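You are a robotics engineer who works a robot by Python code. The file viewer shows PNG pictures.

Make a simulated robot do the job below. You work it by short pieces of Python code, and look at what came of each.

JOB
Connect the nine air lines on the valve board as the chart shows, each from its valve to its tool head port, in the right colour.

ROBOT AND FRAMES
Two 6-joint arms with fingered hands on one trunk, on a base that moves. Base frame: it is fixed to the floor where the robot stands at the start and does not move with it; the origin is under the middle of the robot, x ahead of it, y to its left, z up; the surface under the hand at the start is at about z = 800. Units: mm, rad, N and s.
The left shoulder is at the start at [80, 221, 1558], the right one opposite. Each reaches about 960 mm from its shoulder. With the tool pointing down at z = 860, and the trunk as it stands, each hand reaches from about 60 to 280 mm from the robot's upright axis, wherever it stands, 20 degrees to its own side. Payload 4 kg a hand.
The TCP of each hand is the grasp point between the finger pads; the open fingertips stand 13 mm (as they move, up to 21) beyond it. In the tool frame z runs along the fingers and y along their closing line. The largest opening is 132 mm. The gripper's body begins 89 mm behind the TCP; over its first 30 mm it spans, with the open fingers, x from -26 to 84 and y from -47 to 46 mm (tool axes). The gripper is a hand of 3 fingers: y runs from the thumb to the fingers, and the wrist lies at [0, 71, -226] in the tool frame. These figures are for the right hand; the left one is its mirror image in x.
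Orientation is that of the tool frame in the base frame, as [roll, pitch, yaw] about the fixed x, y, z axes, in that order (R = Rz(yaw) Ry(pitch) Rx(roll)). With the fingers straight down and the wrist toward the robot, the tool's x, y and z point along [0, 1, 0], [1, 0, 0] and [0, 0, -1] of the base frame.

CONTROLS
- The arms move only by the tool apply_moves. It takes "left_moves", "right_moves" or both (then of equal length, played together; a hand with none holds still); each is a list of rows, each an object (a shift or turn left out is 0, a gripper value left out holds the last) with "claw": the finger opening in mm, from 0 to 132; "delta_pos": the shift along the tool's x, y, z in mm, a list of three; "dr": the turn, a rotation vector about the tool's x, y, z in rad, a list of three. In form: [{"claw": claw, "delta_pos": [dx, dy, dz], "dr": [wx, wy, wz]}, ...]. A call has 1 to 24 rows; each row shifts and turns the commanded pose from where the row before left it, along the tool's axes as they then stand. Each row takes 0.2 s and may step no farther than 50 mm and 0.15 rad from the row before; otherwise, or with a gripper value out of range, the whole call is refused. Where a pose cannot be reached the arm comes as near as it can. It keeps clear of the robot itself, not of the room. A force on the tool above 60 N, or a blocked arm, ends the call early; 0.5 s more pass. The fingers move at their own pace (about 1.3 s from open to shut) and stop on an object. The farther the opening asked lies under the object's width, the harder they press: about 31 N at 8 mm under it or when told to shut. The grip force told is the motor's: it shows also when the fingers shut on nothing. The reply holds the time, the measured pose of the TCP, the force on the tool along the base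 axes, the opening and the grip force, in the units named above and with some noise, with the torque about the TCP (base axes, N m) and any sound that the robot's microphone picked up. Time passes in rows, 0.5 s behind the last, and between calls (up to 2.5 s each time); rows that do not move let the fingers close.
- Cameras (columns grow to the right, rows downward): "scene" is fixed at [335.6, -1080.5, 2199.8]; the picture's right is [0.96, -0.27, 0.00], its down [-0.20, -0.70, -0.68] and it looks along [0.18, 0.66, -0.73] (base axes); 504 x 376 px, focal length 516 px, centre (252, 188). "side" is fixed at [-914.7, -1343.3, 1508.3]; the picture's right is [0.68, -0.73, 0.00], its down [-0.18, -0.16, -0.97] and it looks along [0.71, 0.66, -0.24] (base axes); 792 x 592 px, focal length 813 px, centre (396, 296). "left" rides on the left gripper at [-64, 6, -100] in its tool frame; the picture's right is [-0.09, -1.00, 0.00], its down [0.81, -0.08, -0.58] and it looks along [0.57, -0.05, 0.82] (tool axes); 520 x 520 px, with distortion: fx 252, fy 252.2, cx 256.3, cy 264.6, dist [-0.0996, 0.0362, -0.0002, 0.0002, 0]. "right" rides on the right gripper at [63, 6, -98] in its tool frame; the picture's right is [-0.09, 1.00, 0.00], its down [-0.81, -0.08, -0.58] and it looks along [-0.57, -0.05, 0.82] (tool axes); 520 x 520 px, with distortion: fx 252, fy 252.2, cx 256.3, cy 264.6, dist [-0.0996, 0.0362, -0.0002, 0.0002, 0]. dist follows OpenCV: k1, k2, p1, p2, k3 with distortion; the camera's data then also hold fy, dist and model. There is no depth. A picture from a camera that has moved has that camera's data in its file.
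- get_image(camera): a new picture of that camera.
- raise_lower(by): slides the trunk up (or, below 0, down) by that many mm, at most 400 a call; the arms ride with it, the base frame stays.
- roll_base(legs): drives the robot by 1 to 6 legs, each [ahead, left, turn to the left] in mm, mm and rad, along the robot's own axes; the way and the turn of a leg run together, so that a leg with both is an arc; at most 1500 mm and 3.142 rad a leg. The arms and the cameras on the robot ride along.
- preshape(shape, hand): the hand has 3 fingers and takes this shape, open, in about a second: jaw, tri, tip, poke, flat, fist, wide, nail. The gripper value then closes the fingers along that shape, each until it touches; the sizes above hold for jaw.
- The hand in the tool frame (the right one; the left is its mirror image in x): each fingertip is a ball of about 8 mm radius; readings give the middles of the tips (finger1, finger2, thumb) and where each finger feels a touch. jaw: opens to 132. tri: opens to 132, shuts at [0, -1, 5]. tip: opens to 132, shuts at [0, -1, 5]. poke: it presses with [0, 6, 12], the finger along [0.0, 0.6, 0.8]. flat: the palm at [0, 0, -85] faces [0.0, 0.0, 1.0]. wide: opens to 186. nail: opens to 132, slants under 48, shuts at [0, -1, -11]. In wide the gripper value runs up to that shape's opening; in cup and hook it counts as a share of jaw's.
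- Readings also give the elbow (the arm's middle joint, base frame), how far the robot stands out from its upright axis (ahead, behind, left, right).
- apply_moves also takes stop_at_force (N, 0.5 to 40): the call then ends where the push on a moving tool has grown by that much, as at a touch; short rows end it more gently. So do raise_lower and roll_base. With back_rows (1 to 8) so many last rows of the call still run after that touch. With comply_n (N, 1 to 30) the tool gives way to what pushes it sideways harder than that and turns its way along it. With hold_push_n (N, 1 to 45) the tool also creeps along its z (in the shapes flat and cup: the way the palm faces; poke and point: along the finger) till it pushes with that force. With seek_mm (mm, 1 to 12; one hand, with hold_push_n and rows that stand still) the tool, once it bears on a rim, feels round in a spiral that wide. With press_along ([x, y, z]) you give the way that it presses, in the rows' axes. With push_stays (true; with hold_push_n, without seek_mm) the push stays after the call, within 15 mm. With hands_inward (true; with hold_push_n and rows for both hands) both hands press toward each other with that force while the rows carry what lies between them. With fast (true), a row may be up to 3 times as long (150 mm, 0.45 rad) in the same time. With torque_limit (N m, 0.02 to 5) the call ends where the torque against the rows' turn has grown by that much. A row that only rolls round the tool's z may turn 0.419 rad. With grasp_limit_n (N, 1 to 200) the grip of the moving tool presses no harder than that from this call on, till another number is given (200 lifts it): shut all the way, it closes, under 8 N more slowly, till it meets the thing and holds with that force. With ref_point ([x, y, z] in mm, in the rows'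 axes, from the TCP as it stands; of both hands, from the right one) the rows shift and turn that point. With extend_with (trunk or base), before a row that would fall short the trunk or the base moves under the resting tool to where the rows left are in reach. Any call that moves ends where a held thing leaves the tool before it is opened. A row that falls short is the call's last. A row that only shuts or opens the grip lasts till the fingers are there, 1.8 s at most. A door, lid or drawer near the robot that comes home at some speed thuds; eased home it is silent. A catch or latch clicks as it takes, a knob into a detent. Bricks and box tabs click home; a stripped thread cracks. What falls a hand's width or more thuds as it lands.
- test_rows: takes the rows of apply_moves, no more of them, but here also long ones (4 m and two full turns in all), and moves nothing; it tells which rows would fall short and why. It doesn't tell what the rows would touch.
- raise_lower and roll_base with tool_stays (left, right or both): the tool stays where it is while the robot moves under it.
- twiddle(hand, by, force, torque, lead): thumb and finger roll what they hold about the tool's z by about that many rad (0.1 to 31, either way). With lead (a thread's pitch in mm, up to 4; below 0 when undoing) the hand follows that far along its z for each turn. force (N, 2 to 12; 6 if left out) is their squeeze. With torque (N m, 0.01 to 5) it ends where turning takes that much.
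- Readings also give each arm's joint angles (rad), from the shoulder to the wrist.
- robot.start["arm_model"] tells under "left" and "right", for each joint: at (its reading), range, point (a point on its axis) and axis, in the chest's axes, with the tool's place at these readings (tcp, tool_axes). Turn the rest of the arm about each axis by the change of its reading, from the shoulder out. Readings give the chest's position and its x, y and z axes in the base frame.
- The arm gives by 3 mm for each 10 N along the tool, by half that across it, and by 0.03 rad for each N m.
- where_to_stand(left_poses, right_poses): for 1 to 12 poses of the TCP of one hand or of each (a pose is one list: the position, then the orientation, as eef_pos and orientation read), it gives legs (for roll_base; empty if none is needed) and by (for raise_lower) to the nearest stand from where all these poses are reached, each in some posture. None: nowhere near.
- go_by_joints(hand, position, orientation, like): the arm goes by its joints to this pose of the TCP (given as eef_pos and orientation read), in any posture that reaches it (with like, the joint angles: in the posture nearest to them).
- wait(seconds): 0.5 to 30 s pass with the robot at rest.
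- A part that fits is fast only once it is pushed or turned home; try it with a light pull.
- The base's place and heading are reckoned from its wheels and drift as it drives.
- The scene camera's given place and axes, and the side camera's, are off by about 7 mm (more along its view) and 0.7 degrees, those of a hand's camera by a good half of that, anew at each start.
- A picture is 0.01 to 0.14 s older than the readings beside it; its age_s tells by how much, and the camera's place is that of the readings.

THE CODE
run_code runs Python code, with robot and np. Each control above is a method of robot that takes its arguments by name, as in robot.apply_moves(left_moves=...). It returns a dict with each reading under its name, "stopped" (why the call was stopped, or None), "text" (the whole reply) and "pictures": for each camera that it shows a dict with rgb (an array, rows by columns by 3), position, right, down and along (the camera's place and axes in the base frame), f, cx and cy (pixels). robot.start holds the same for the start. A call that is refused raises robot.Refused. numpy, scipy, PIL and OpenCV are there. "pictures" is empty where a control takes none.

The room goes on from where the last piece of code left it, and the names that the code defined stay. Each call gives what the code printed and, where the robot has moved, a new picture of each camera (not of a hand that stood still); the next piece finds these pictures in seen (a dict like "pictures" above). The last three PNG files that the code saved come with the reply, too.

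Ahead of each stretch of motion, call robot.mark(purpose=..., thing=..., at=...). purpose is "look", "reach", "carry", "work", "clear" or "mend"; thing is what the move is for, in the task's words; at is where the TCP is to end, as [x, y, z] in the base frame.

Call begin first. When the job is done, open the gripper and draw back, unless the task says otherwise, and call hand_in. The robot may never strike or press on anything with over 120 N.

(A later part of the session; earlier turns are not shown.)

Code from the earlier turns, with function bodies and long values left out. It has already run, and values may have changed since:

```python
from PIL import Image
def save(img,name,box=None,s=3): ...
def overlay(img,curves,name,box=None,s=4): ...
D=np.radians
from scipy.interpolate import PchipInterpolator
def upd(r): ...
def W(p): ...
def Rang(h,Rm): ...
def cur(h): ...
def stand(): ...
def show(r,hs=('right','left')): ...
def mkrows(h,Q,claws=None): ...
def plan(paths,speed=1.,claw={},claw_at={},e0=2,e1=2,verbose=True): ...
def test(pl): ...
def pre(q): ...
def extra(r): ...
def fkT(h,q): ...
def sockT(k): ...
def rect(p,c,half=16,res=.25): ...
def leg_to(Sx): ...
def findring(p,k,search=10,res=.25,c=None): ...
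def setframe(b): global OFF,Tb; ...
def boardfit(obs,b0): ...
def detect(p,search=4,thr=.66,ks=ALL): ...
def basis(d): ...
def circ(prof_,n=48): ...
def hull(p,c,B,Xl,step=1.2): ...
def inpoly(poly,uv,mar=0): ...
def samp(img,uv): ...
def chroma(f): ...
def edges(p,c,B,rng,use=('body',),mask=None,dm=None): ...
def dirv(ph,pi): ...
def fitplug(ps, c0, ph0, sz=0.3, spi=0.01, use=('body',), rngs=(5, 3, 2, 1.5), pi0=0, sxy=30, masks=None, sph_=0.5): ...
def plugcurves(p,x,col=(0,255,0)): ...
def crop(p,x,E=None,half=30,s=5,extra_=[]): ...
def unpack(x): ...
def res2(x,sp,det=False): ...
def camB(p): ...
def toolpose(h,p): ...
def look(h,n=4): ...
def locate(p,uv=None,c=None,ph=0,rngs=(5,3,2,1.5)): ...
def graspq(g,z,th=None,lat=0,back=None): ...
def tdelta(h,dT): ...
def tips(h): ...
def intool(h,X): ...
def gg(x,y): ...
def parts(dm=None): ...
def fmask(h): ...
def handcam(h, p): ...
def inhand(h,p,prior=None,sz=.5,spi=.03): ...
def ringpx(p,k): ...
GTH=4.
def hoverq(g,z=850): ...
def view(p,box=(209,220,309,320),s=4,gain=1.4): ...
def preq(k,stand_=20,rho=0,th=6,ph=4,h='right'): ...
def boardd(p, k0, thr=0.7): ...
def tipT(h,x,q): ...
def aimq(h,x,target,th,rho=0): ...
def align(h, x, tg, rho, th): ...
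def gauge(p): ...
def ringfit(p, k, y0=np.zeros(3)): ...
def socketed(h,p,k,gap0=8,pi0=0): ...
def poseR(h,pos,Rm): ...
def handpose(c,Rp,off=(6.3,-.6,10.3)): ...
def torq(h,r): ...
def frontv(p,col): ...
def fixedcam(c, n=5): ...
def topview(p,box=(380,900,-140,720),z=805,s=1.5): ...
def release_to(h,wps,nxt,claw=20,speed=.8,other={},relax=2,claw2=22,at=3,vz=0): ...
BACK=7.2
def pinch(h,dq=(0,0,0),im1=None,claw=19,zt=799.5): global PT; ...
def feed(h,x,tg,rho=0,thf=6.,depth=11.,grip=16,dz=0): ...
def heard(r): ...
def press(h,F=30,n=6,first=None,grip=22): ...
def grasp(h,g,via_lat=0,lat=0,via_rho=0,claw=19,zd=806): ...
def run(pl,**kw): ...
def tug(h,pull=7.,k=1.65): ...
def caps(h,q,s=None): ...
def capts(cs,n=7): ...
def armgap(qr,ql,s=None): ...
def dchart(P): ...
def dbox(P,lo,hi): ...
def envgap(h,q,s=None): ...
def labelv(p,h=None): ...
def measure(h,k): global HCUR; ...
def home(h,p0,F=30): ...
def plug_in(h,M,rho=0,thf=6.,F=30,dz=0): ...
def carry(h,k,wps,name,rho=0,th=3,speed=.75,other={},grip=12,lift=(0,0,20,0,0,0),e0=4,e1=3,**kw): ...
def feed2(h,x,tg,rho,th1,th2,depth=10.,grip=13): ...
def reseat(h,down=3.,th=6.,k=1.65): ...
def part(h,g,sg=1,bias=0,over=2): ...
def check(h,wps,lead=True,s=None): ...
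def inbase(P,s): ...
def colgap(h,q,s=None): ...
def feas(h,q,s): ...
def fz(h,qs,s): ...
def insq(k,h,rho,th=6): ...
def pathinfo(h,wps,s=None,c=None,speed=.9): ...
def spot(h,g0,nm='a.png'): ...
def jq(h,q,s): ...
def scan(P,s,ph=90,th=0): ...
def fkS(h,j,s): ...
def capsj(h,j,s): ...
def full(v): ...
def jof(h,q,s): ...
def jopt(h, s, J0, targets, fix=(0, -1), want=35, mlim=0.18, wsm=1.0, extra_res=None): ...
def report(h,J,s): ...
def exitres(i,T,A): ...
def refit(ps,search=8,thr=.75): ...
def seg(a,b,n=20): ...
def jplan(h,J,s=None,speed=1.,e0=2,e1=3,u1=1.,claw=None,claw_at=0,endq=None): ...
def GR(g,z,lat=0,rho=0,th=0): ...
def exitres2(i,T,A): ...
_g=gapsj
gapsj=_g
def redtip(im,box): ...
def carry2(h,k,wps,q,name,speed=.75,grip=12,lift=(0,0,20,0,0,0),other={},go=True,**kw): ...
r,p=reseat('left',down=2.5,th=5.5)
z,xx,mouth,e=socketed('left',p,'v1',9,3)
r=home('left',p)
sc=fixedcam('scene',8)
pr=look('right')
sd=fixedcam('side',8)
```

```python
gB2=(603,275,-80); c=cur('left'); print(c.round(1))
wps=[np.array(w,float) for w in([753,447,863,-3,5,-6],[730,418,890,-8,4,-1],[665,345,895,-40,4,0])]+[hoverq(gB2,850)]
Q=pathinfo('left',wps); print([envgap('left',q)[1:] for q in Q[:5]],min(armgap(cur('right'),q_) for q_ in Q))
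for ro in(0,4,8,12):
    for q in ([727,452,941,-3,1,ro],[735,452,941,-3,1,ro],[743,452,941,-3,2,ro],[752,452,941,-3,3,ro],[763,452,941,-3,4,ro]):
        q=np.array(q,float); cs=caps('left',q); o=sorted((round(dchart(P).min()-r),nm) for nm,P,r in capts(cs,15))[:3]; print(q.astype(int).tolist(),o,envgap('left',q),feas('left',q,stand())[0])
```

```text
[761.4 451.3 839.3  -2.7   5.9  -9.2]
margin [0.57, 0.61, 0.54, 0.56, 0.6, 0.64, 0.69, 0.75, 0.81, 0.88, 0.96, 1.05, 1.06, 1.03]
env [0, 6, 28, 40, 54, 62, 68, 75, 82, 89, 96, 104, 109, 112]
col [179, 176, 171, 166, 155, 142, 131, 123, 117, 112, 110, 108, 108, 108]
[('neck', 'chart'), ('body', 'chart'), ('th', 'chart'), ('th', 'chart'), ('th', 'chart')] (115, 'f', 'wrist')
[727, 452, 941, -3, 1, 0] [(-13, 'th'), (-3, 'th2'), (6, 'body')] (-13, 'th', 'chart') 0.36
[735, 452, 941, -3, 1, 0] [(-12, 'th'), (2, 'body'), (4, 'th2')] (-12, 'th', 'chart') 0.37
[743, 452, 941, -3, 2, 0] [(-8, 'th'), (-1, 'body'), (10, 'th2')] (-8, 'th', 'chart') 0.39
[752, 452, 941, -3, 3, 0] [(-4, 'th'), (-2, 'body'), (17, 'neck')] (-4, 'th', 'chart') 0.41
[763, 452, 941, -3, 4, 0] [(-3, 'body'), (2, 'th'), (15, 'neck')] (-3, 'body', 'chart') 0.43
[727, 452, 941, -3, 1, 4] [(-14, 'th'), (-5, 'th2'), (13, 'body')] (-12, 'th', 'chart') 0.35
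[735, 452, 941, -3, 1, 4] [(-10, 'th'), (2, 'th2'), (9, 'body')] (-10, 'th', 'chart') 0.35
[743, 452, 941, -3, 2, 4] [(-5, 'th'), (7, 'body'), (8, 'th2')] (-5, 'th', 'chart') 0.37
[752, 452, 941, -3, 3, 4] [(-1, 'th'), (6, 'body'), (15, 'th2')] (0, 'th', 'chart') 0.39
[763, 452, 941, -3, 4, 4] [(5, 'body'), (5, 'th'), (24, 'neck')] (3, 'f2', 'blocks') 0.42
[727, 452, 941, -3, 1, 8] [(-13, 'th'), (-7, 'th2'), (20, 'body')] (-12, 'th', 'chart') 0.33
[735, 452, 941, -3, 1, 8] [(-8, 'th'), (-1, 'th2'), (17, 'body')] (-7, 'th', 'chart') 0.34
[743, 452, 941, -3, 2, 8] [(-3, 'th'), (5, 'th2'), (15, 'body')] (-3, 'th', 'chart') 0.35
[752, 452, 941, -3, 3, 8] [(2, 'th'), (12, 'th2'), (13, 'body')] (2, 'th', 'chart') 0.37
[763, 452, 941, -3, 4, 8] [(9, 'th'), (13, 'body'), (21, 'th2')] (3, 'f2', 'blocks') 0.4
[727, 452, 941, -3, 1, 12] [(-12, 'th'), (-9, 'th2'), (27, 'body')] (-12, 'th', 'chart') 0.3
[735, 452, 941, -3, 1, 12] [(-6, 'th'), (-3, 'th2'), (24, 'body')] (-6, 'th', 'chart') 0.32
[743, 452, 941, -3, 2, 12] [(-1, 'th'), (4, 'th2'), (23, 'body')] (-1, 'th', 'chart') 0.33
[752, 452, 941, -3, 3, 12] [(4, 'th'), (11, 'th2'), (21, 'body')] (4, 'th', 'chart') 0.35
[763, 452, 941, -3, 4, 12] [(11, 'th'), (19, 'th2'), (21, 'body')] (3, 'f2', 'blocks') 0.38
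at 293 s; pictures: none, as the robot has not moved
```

```python
for ro in(18,22,26,30):
    o=[]
    for q in ([690,430,945,-3,1,ro],[727,452,941,-3,1,ro],[743,452,941,-3,2,ro],[763,452,941,-3,4,ro]):
        q=np.array(q,float); o.append((envgap('left',q),float(feas('left',q,stand())[0])))
    print(ro,o)
h='left'; robot.mark(purpose='clear',thing='red plug in valve 1',at=W(wps[0][:3]).tolist())
r=upd(robot.apply_moves(left_moves=[{'delta_pos':tdelta(h,[2.5,0,1])},{'claw':19}])); extra(r)
robot.mark(purpose='reach',thing='free plug of valve 3 blue line',at=W(hoverq(gB2,798)[:3]).tolist())
r=run(plan({h:wps},speed=.8,e0=3,e1=3,claw={h:22},claw_at={h:4})); show(r,[h]); g,p=spot(h,gB2)
```

```text
18 [((31, 'th', 'chart'), 0.19), ((-6, 'th', 'chart'), 0.27), ((1, 'th', 'chart'), 0.3), ((3, 'f2', 'blocks'), 0.35)]
22 [((35, 'th', 'chart'), 0.16), ((-1, 'th', 'chart'), 0.25), ((3, 'th', 'chart'), 0.28), ((3, 'f2', 'blocks'), 0.33)]
26 [((40, 'th', 'chart'), 0.14), ((4, 'th', 'chart'), 0.23), ((6, 'th', 'chart'), 0.26), ((3, 'f2', 'blocks'), 0.31)]
30 [((44, 'th', 'chart'), 0.12), ((9, 'th', 'chart'), 0.21), ((11, 'th', 'chart'), 0.24), ((3, 'f2', 'blocks'), 0.29)]
  > left_touch: [-, [11.0, 39.9, -8.8], -]
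  > left joints allow a turn about the tool's z of: [1.222, -0.873]
left rows 16 margins [0.56, 0.64, 0.56, 0.54, 0.57, 0.61, 0.65, 0.7, 0.74, 0.8, 0.87, 0.94, 1.02, 1.06, 1.05, 1.03]
t 298.5 stopped: None
  left [601.7 279.7 846.5 -79.9   3.3   0.1] F [-0.313 -0.319  0.5  ] w 22.7 gf 0.1 [[-11.6, 19.3, -11.3], [11.9, 19.1, -11.0], [0.2, -20.0, -12.0]] q [-0.637, -0.073, 0.0, 1.374, -0.641, -0.869, -1.95]
hand [602.8 278.7 846.  -80.    3.4   0.1] plug [597.9 271.4 807.  -80. ] 0.33 82
at 298 s; pictures: scene, left, side, a.png
```

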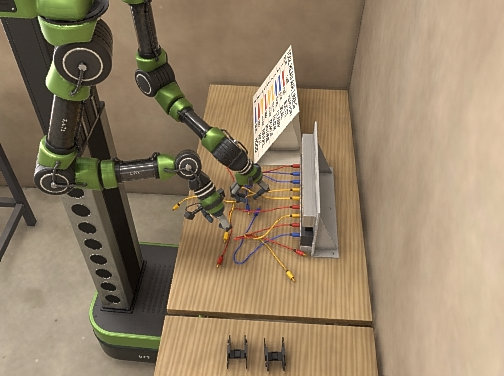

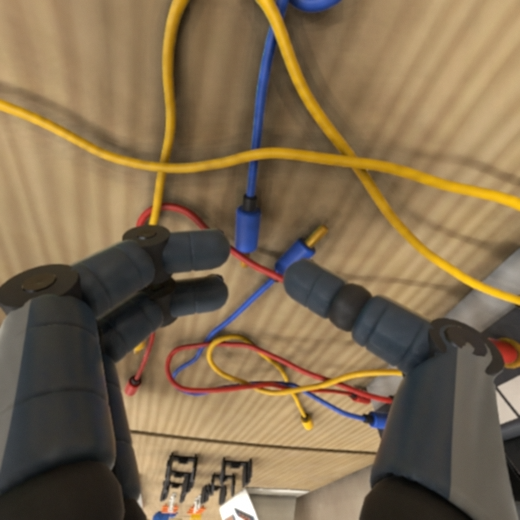

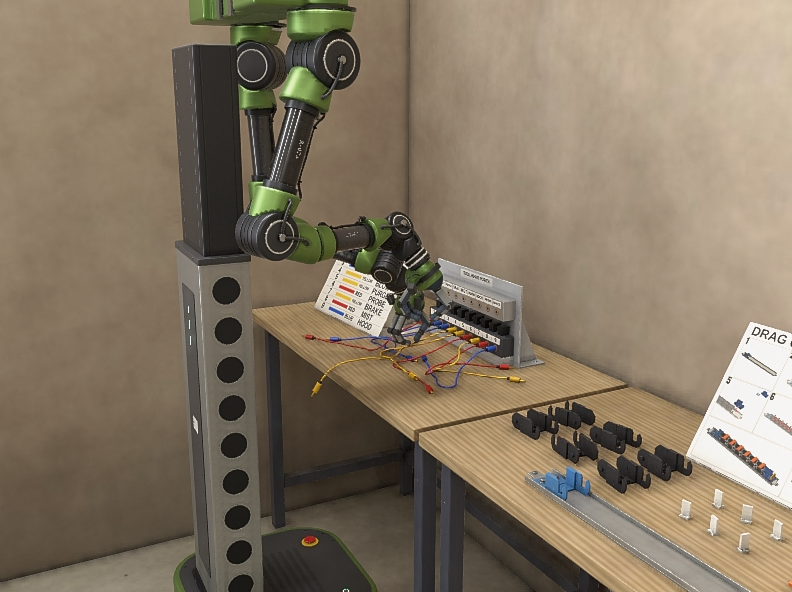

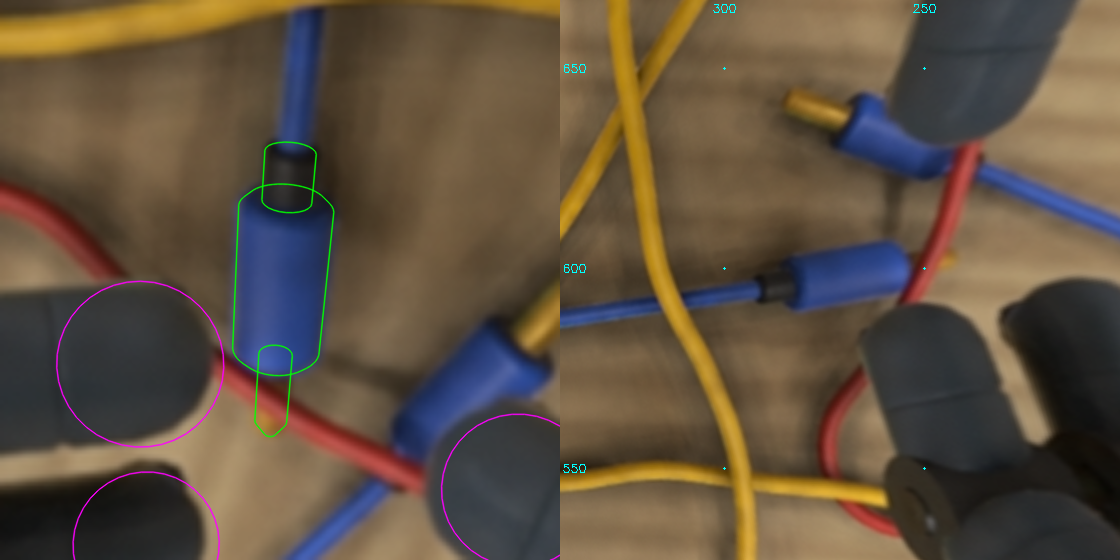

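```python
h='left'; G=lambda z,bk,lat=1.2: graspq(g,z,th=GTH,lat=lat,back=BACK+bk)
Q=[G(840,2),G(830,6),G(819,9),G(810,9.5),G(804,9),G(802,6.5),G(802,3),G(802,0)]
r=upd(robot.apply_moves(left_moves=mkrows(h,Q,[20]*8))); show(r,[h])
p=look(h); g2,x,er,ne=locate(p,c=g,ph=g[3]); c=cur(h); dq=graspq(g2,c[2],lat=1.2)[:3]-c[:3]; print(c.round(1),g2.round(1),er,dq.round(1))
Image.fromarray(crop(p,x,half=90,s=4,extra_=tips(h))).save('a.png')
```

```text
t 300.4 stopped: None
  left [595.3 281.9 803.4 -79.9   4.   -0. ] F [0.473 0.162 0.7  ] w 19.3 gf 0.0 [[-11.5, 17.2, -10.2], [12.1, 17.9, -9.2], [0.0, -19.0, -12.2]] q [-0.637, -0.035, 0.0, 1.194, -0.721, -0.754, -1.826]
[595.6 281.4 802.5 -80.    3.8   0.1] [596.7 271.5 807.  -81.1] 0.28082908139658497 [ 1.1 -2.6  0. ]
at 301 s; pictures: scene, left, side, a.png
```

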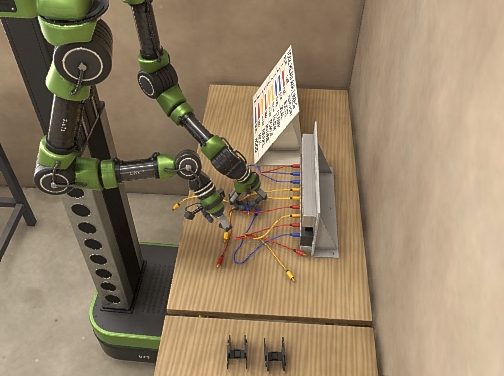

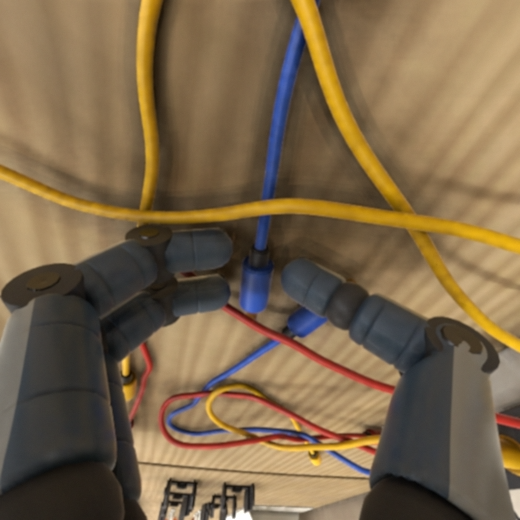

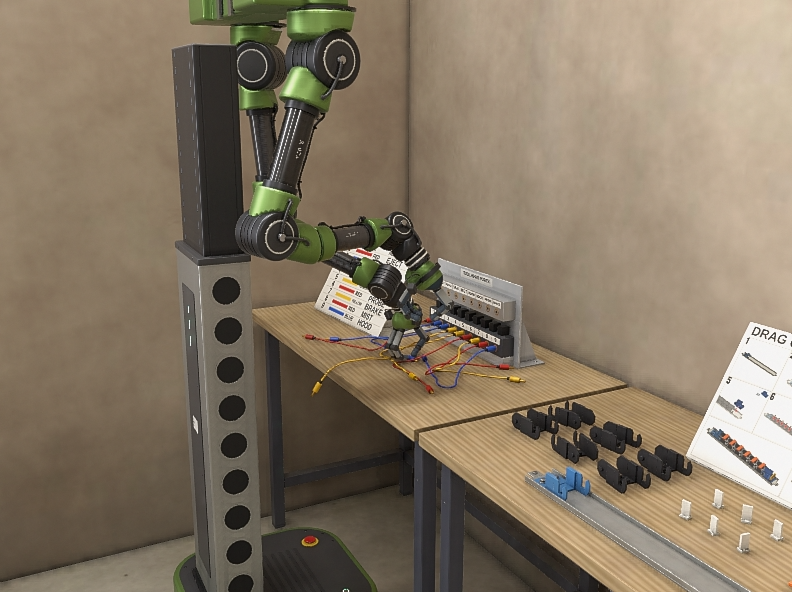

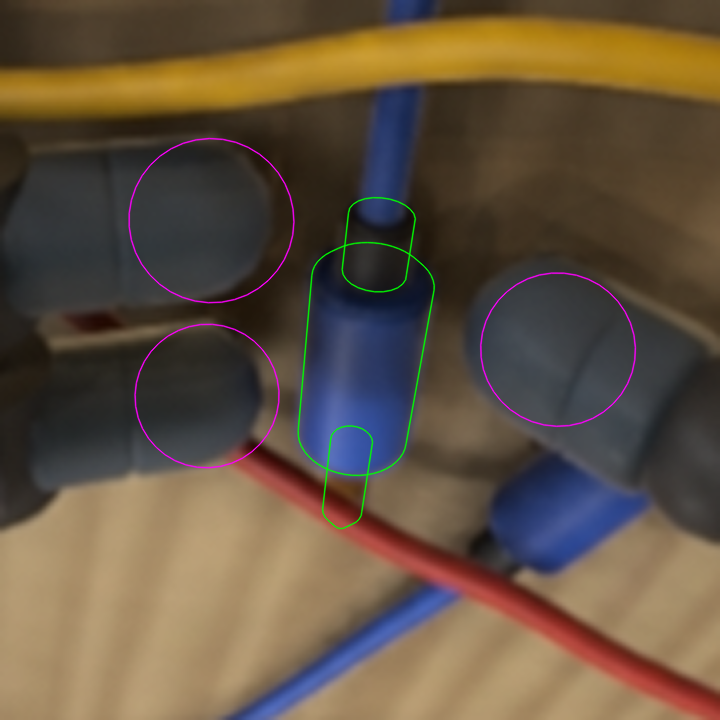

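```python
ok=pinch('left',dq,claw=19); print(ok)
```

```text
stand z 798.7 F [-0.3, -1.1, 4.0] [None, None, [-4.7, -15.3, -2.7]]
shut [597.8 278.1 797.9 -79.9   4.    0.1] w 8.7 gf 8.2 F [0.6, -0.4, 2.6] [[-11.6, 10.7, -11.1], [12.4, 12.6, -9.6], [0.3, -13.6, -11.9]] [[-11.7, 4.6, -12.1], [11.3, 6.9, -10.4], [-2.0, -8.1, -7.8]] None
True
at 303 s; pictures: scene, left, side, a.png
```

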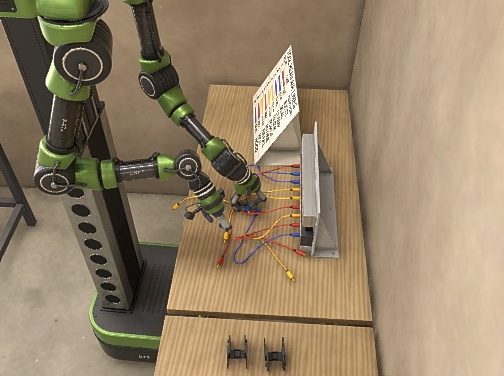

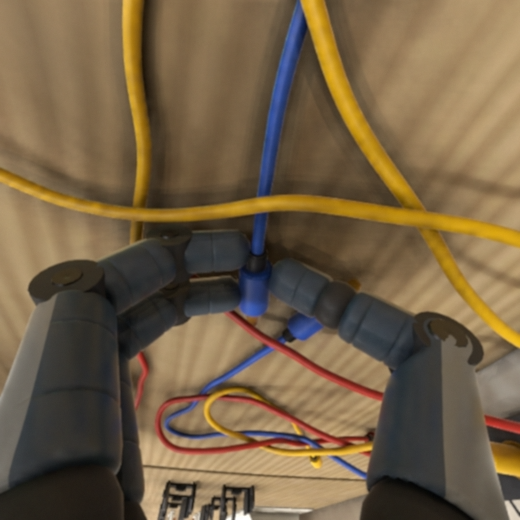

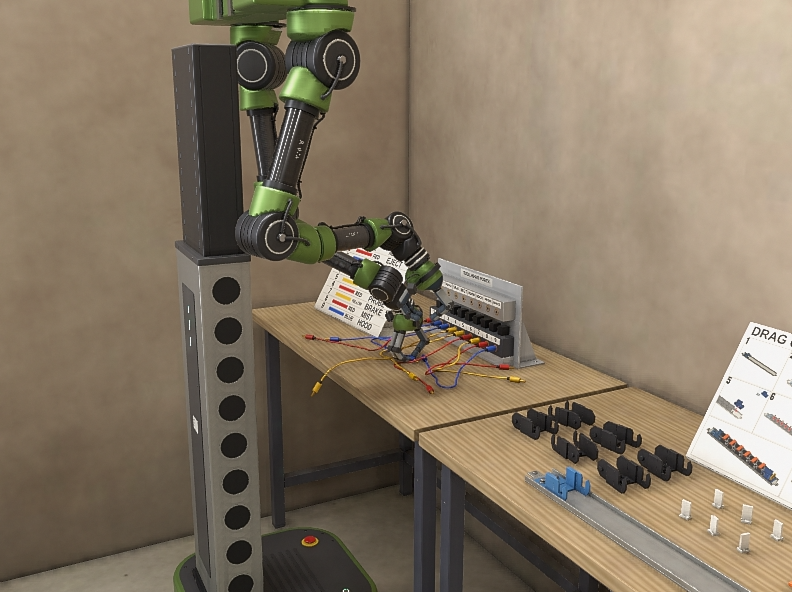

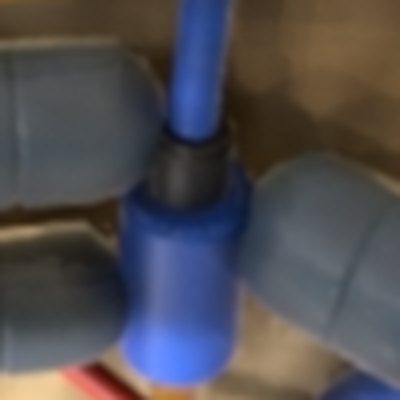

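```python
wps=[[602,300,865,-68,4,0],[630,345,925,-35,3,8],[682,420,950,-8,2,22]]; qv=[727,450,943,-3,1,28]
M=carry2('left','u1',wps,qv,'valve 3 blue line to port CLAMP',speed=.7,grip=11,lift=(-1.5,8,14,0,0,0))
sc=fixedcam('scene',3); Image.fromarray(topview(sc,(320,830,-60,700),s=1.6)).save('b.png')
```

```text
margin [0.87, 0.98, 1.05, 0.97, 0.88, 0.8, 0.72, 0.64, 0.56, 0.49, 0.42, 0.36, 0.3, 0.25, 0.21, 0.2, 0.21, 0.22]
env [117, 117, 116, 115, 115, 115, 115, 115, 113, 105, 96, 87, 78, 67, 53, 31, 15, 9]
col [111, 108, 107, 107, 107, 107, 108, 109, 111, 113, 117, 123, 130, 141, 157, 168, 172, 174]
arms (100, 'wrist', 'wrist')
w 8.7 gf 11.0 F [0.2, -0.5, -0.3] None
pose [726.5 450.1 941.3  -3.4   1.   27.7] plug in hand [ 7.8 -1.6  8.8] [ 3.5 -6.2] 0.3 74 board [-3.2 -1.9 -0.6] {'u1': 0.95, 'u2': 0.94} tip-socket [-17.4  -5.   -2.5]
at 308 s; pictures: scene, left, side, a.png, b.png
```

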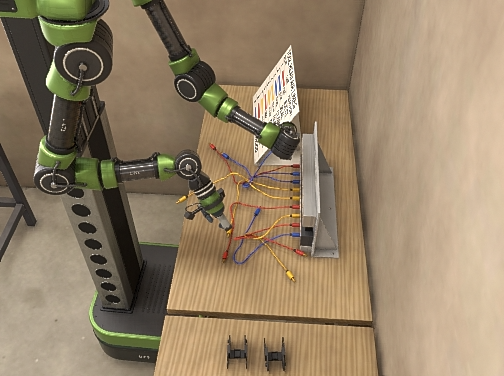

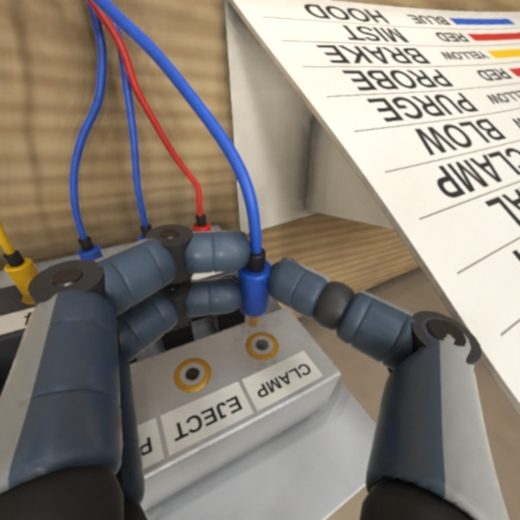

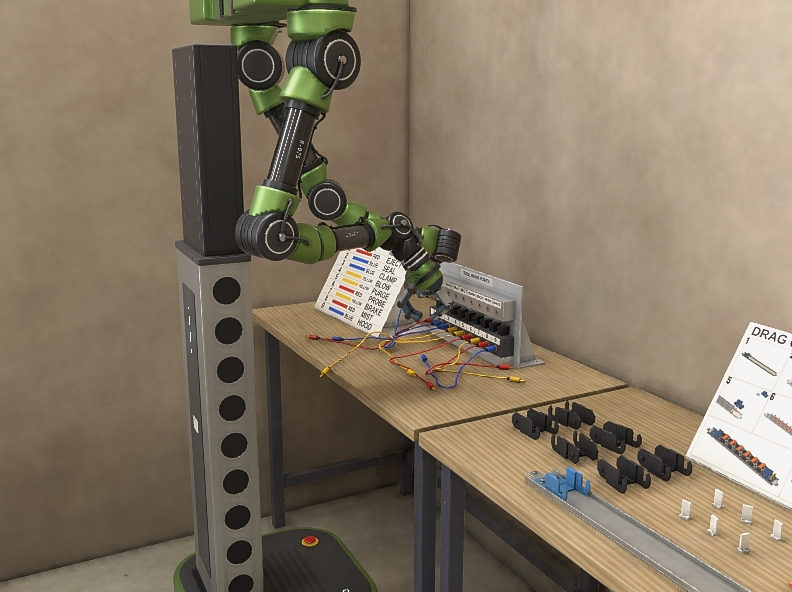

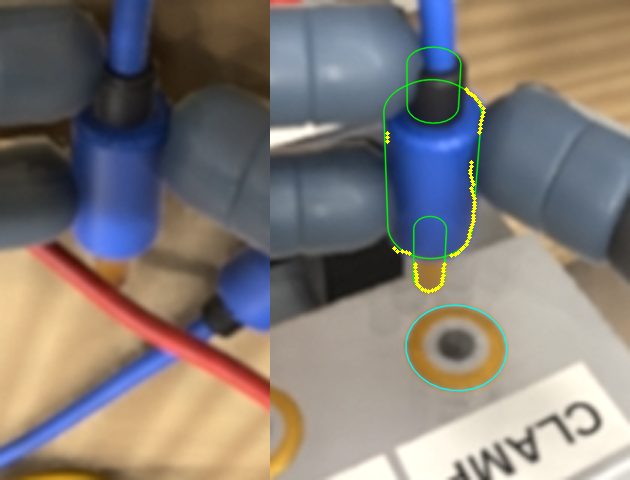

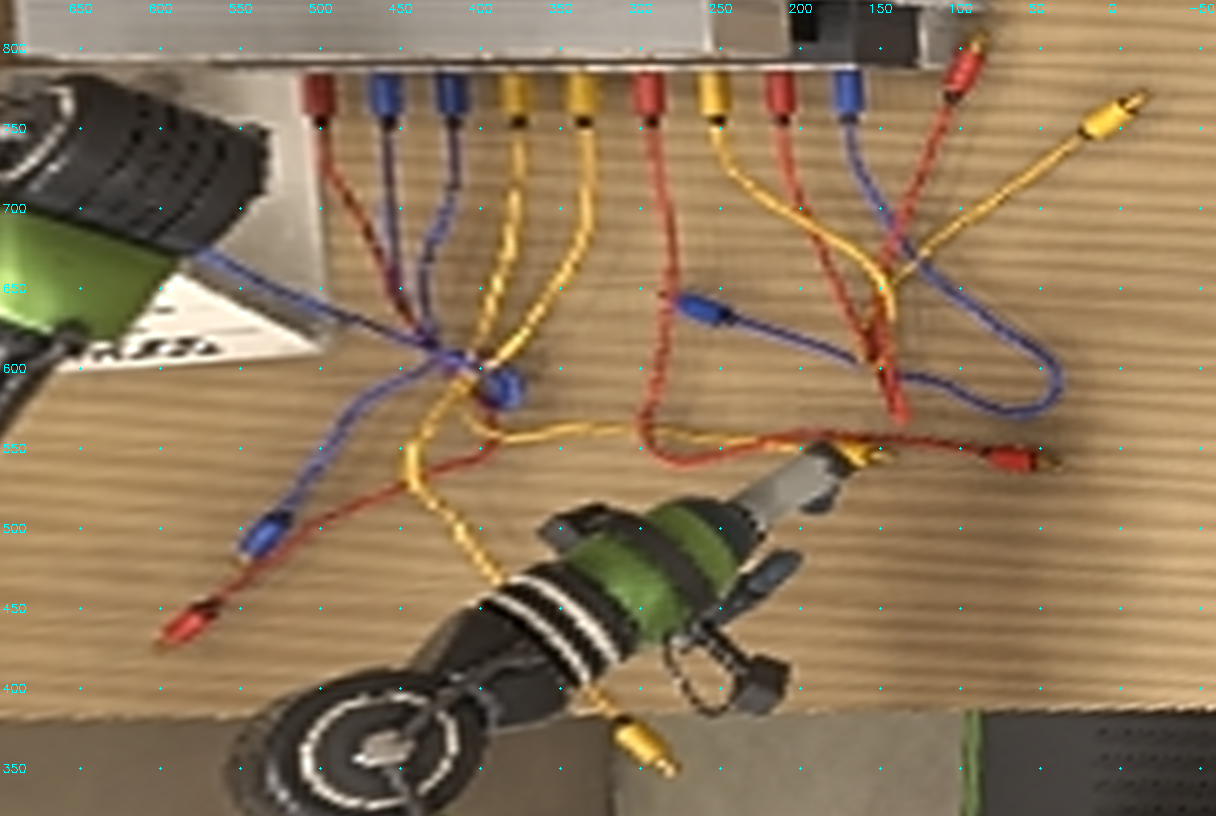

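```python
x,tg,_=M; q1=align('left',x,tg+[-4,0,0],28,6); print(q1.round(1),envgap('left',q1),envgap('left',q1+[20,0,0,0,0,0]))
r=plug_in('left',M,rho=28)
```

```text
[740.4 456.5 942.1  -4.    4.1  28.3] (3, 'th', 'chart') (6, 'f2', 'blocks')
fed [754.8 457.2 940.3  -3.7   3.8  28.7] aim [755.4 456.6 942.   -4.    4.1  28.3] F [-6.  -0.7  0.3] [-0.02 -0.08 -0.02] w 8.0 gf 16.3 [[-11.9, 6.1, -10.7], [11.0, 7.7, -9.9], [-0.3, -6.0, -11.7]] None
depth 11.5 label 327.2 []
pressed [763.2 459.4 940.7  -4.2   3.8  28.5] F [-25.2   0.4   0.8] [ 0.01 -0.28 -0.16] w 8.2 gf 22.1 [[-10.8, 5.3, -11.5], [10.8, 7.6, -11.6], [0.1, -6.6, -11.6]] None ['heard: snap'] label 317.6
tug 19.5 [761.4 457.9 940.8  -3.9   4.3  28.3] moved -1.8 F [7.5 1.2 0.9] w 8.1 gf 22.2 None [] label 319.0
at 314 s; pictures: scene, left, side, a.png
```

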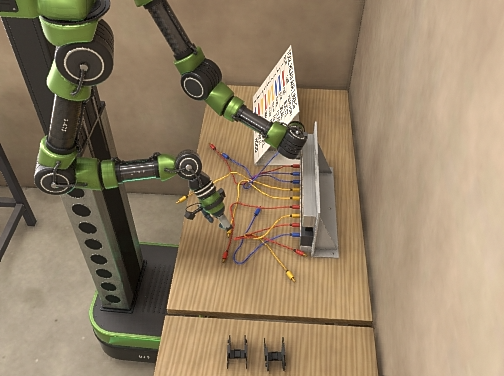

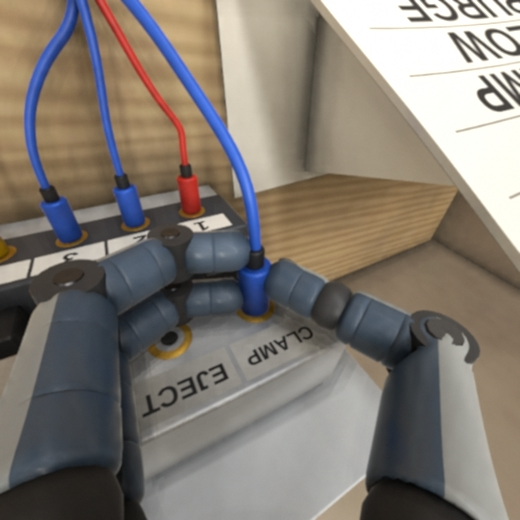

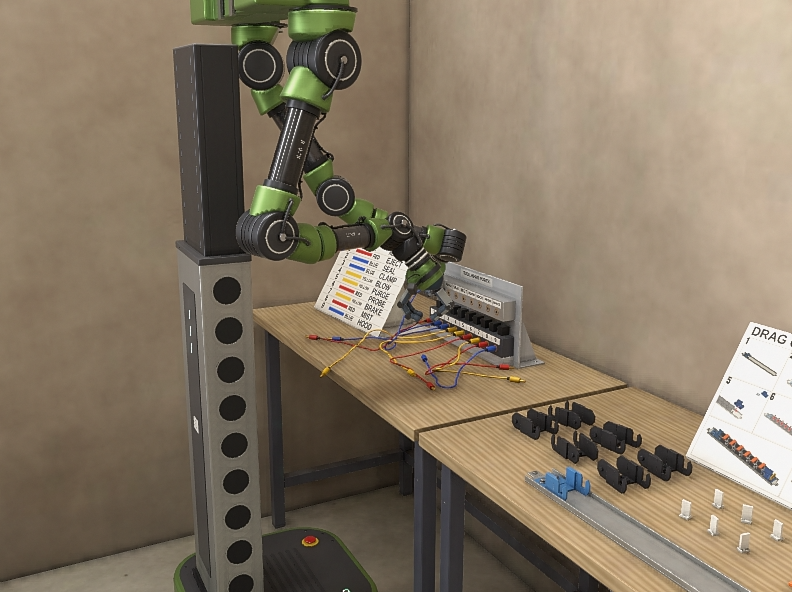

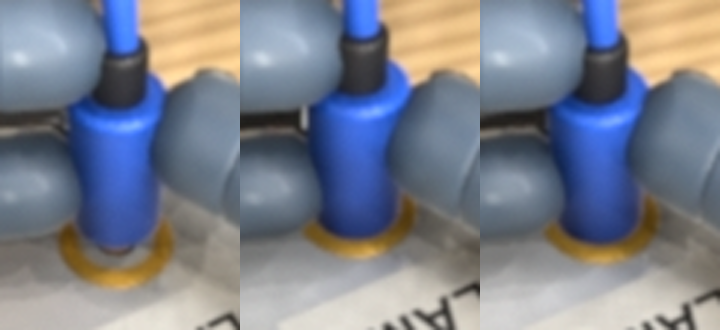

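```python
def relwp(h): c=cur(h); up=np.array([0,-np.sin(D(c[5])),np.cos(D(c[5]))]); return np.r_[c[:3]+[-7,0,0]+22*up,c[3:]]
def arms(h,Q): o='left' if h=='right' else 'right'; return min((armgap(cur(o),q_) if h=='left' else armgap(q_,cur(o))) for q_ in Q)
gR3=(441,583,112)
wps=[np.array(w,float) for w in([718,420,985,0,5,18],[625,425,975,28,8,-6],[510,510,915,78,4,-14])]+[hoverq(gR3,845)]
Q=pathinfo('left',[relwp('left')]+wps); print(arms('left',Q),feas('left',hoverq(gR3,798),stand()))
```

```text
margin [0.28, 0.21, 0.15, 0.11, 0.08, 0.05, 0.03, 0.0, -0.03, -0.04, -0.04, -0.03, -0.01, 0.02, 0.05, 0.08, 0.09, 0.09, 0.07, 0.05, 0.03, 0.03]
env [8, 20, 36, 45, 56, 64, 73, 84, 96, 99, 99, 99, 100, 104, 109, 115, 119, 120, 118, 116, 114, 113]
col [176, 173, 170, 167, 164, 152, 140, 128, 117, 108, 99, 90, 81, 72, 63, 54, 47, 45, 47, 57, 68, 74]
(172, 'wrist', 'elbow') (np.float64(0.17), 91, 95)
at 314 s; pictures: none, as the robot has not moved
```

```python
def route(h,q0,q1,via=[],N=7,mlim=.16,want=30,w=.03,s=None,pr=True):
    # via: points (fraction, xyz) that the TCP should pass; gives pose waypoints after q0
    s=s or stand(); global gapsj
    P=np.array([q0[:3]]+[v[1] for v in via]+[q1[:3]],float); fr=[0]+[v[0] for v in via]+[1]; f=PchipInterpolator(fr,P) if via else (lambda u:P[0]+(P[1]-P[0])*u)
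    tg={i:(f(i/(N-1)),[w,w,w]) for i in range(1,N-1)}
    def g2(h,j,s):
        T,A,G=_g(h,j,s); G=G.copy(); G[3]=np.where(G[3]<38,30+(G[3]-38)*3,G[3]); return T,A,G
    gapsj=g2
    try: J=jopt(h,s,np.linspace(jof(h,q0,s),jof(h,q1,s),N),tg,mlim=mlim,want=want)
    finally: gapsj=_g
    o=[]; ph=q0[3]
    for v in J[1:-1]:
        T,A,_,_=fkS(h,full(v),s); q=np.r_[T+[1,3 if h=='left' else 0,1.5],Rang(h,A)]; q[3]+=360*round((ph-q[3])/360); ph=q[3]; o.append(q)
    q1=np.array(q1,float); q1[3]+=360*round((ph-q1[3])/360); o.append(q1)
    if pr: print(np.round(o).astype(int))
    return o
qH=hoverq(gR3,842)+[0,0,0,0,0,-4]
wps=route('left',relwp('left'),qH,[(.2,(715,420,985)),(.45,(625,430,965)),(.75,(510,510,905))])
Q=pathinfo('left',[relwp('left')]+wps); print(arms('left',Q))
```

```text
[[722 428 978   8  16  14]
 [671 426 977  16  19  -1]
 [608 445 958  29  15 -11]
 [543 487 925  51   9 -15]
 [490 534 884  80   4 -13]
 [444 576 842 112   4  -4]]
margin [0.28, 0.22, 0.2, 0.19, 0.17, 0.17, 0.16, 0.16, 0.17, 0.16, 0.16, 0.16, 0.16, 0.16, 0.16, 0.16, 0.15, 0.15, 0.13, 0.12, 0.11, 0.1]
env [9, 17, 23, 30, 40, 50, 63, 74, 86, 89, 92, 95, 100, 105, 108, 111, 114, 115, 115, 116, 116, 116]
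col [176, 173, 170, 167, 159, 139, 121, 107, 96, 88, 80, 73, 66, 59, 53, 48, 45, 44, 45, 51, 56, 60]
(171, 'wrist', 'elbow')
at 314 s; pictures: none, as the robot has not moved
```

```python
r=release_to('left',wps,'free plug of valve 1 red line',relax=4,speed=.9); show(r,['left']); g,p=spot('left',gR3)
```

```text
left rows 22 margins [0.28, 0.23, 0.21, 0.19, 0.18, 0.17, 0.16, 0.16, 0.17, 0.16, 0.16, 0.16, 0.16, 0.16, 0.15, 0.15, 0.15, 0.14, 0.12, 0.11, 0.1, 0.1]
t 319.5 stopped: None
  left [443.6 572.9 841.  112.5   4.1  -4.2] F [-0.248 -0.508 -0.1  ] w 21.8 gf 0.0 [[-12.1, 19.4, -10.6], [12.3, 19.5, -10.8], [0.0, -19.6, -11.7]] q [0.424, -0.295, 0.0, 1.573, -0.052, -1.904, 0.035]
hand [443.  573.  841.  112.3   4.   -4.1] plug [442.7 583.5 807.  128.8] 0.15 81
at 320 s; pictures: scene, left, side, a.png
```

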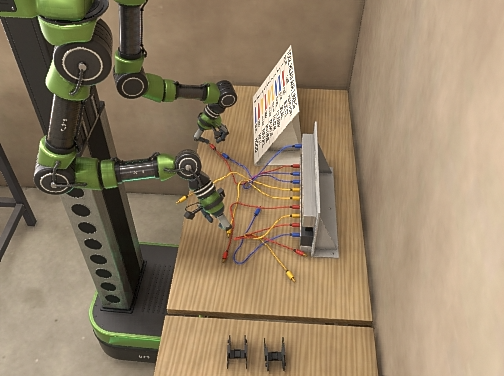

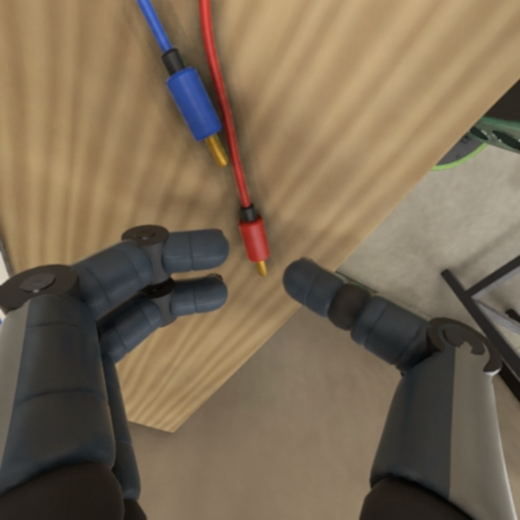

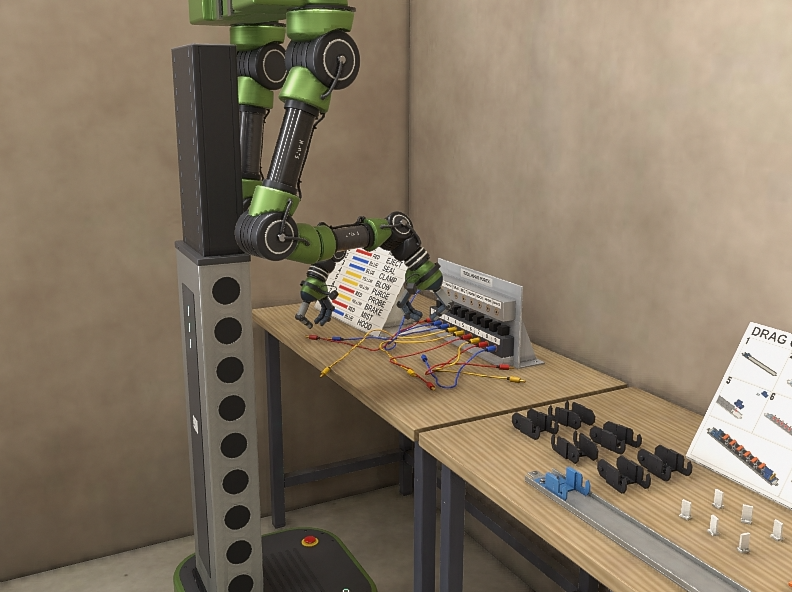

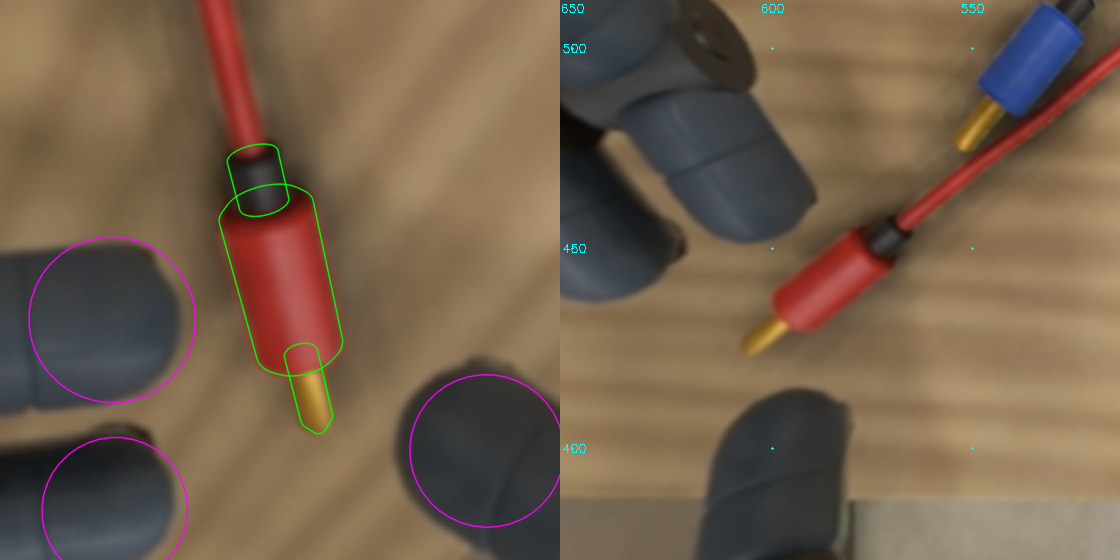

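```python
print(feas('left',graspq(g,824,th=GTH)+[0,0,0,0,0,-2],stand()),feas('left',graspq(g,806,th=GTH),stand()))
robot.mark(purpose='reach',thing='free plug of valve 1 red line',at=W(graspq(g,798)[:3]).tolist())
ok=grasp('left',g,lat=1.2,via_rho=-2); print(ok)
```

```text
(np.float64(0.12), 106, 86) (np.float64(0.15), 96, 103)
down [447.4 577.3 806.9 128.9   3.9   0.2] plug [442.2 584.2 807.  129. ] 0.23 82 fix [-1.6  0.5  0. ] F [-0.3 -0.  -0.9] None
stand z 798.6 F [0.0, 1.1, 4.7] [[-16.4, 11.6, -2.9], None, [-5.3, -16.0, -2.0]]
shut [444.9 577.1 797.6 128.9   3.9   0.1] w 8.9 gf 7.6 F [-1.5, -0.7, 2.7] [[-11.8, 10.3, -10.8], [12.5, 11.8, -10.4], [-0.4, -14.6, -13.3]] [[-12.3, 3.2, -10.1], [11.0, 6.2, -9.0], [-1.4, -8.9, -6.8]] None
True
at 324 s; pictures: scene, left, side, a.png
```

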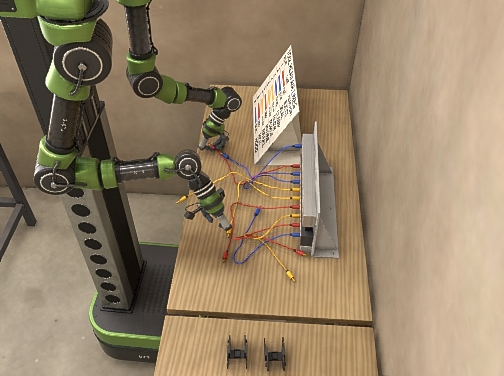

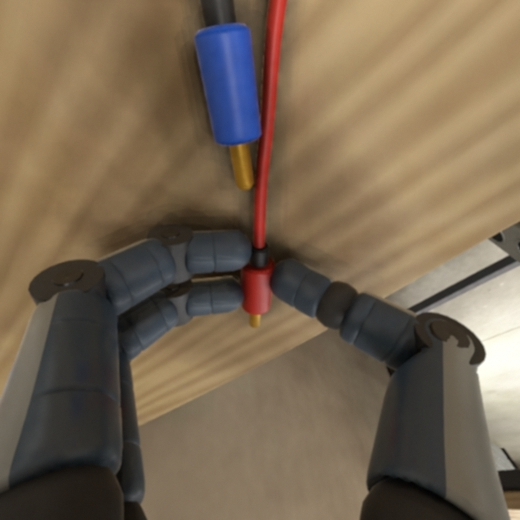

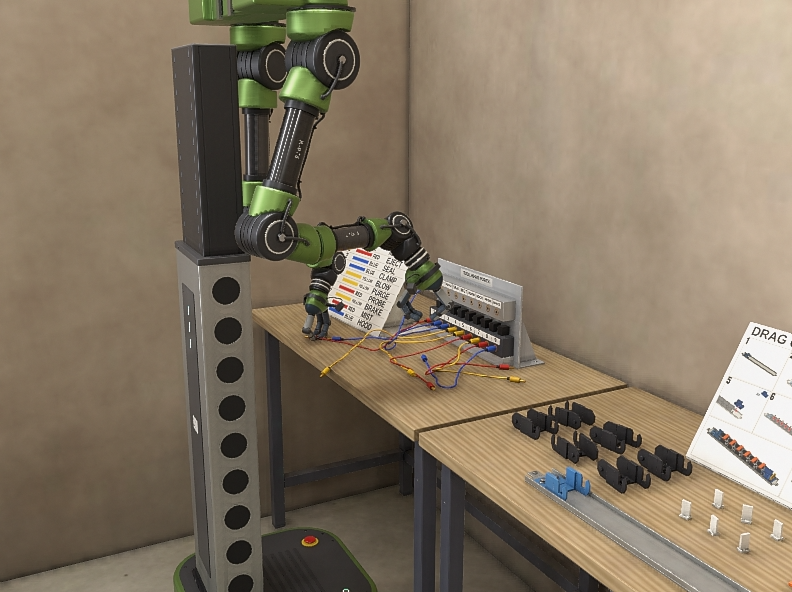

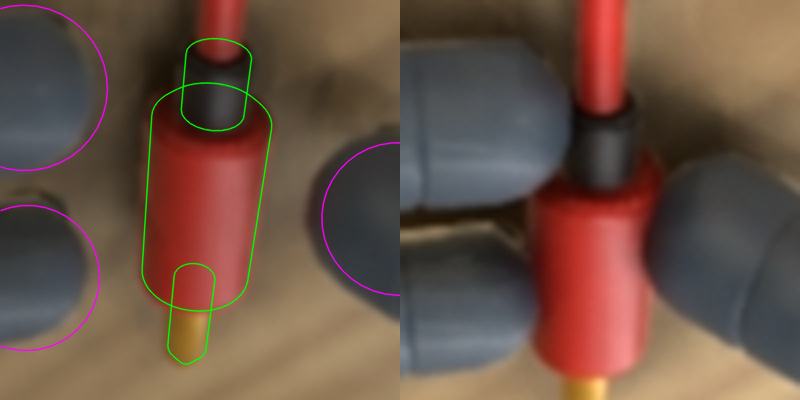

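```python
c=cur('left'); qv=np.array([724,411,943,-3,3,5.]); q0=c+[0,0,20,0,0,-2]
wps=route('left',q0,qv,[(.3,(500,505,885)),(.55,(585,425,935)),(.8,(670,398,958))])
M=carry2('left','u2',wps[:-1],qv,'valve 1 red line to port EJECT',speed=.8,grip=11,lift=(0,0,20,0,0,-2))
sc=fixedcam('scene',3); Image.fromarray(topview(sc,(320,830,-60,700),s=1.6)).save('b.png')
```

```text
[[474 540 855 101   0 -10]
 [514 494 893  73  -1 -16]
 [568 444 927  47   2 -19]
 [626 413 949  26   7 -16]
 [680 404 954  11   8  -7]
 [724 411 943  -3   3   5]]
margin [0.15, 0.13, 0.14, 0.14, 0.15, 0.16, 0.16, 0.16, 0.16, 0.16, 0.16, 0.16, 0.16, 0.16, 0.16, 0.16, 0.16, 0.17, 0.19, 0.2, 0.22, 0.25, 0.28, 0.3, 0.31]
env [100, 110, 111, 109, 107, 106, 106, 106, 105, 103, 101, 98, 96, 95, 95, 96, 94, 86, 75, 63, 48, 34, 24, 21, 20]
col [95, 75, 64, 59, 55, 53, 51, 51, 52, 55, 59, 65, 70, 76, 83, 92, 101, 111, 123, 137, 151, 165, 168, 170, 171]
arms (200, 'wrist', 'elbow')
w 8.5 gf 11.2 F [-0.4, -1.3, 0.0] None
pose [725.7 409.3 942.2  -3.2   3.    5.1] plug in hand [ 7.7 -1.6  8.8] [ 6.1 -2.5] 0.45 80 board [-3.3 -1.4 -0.1] {'u2': 0.95, 'u3': 0.94} tip-socket [-18.3  -2.7   1.8]
at 330 s; pictures: scene, left, side, a.png, b.png
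```

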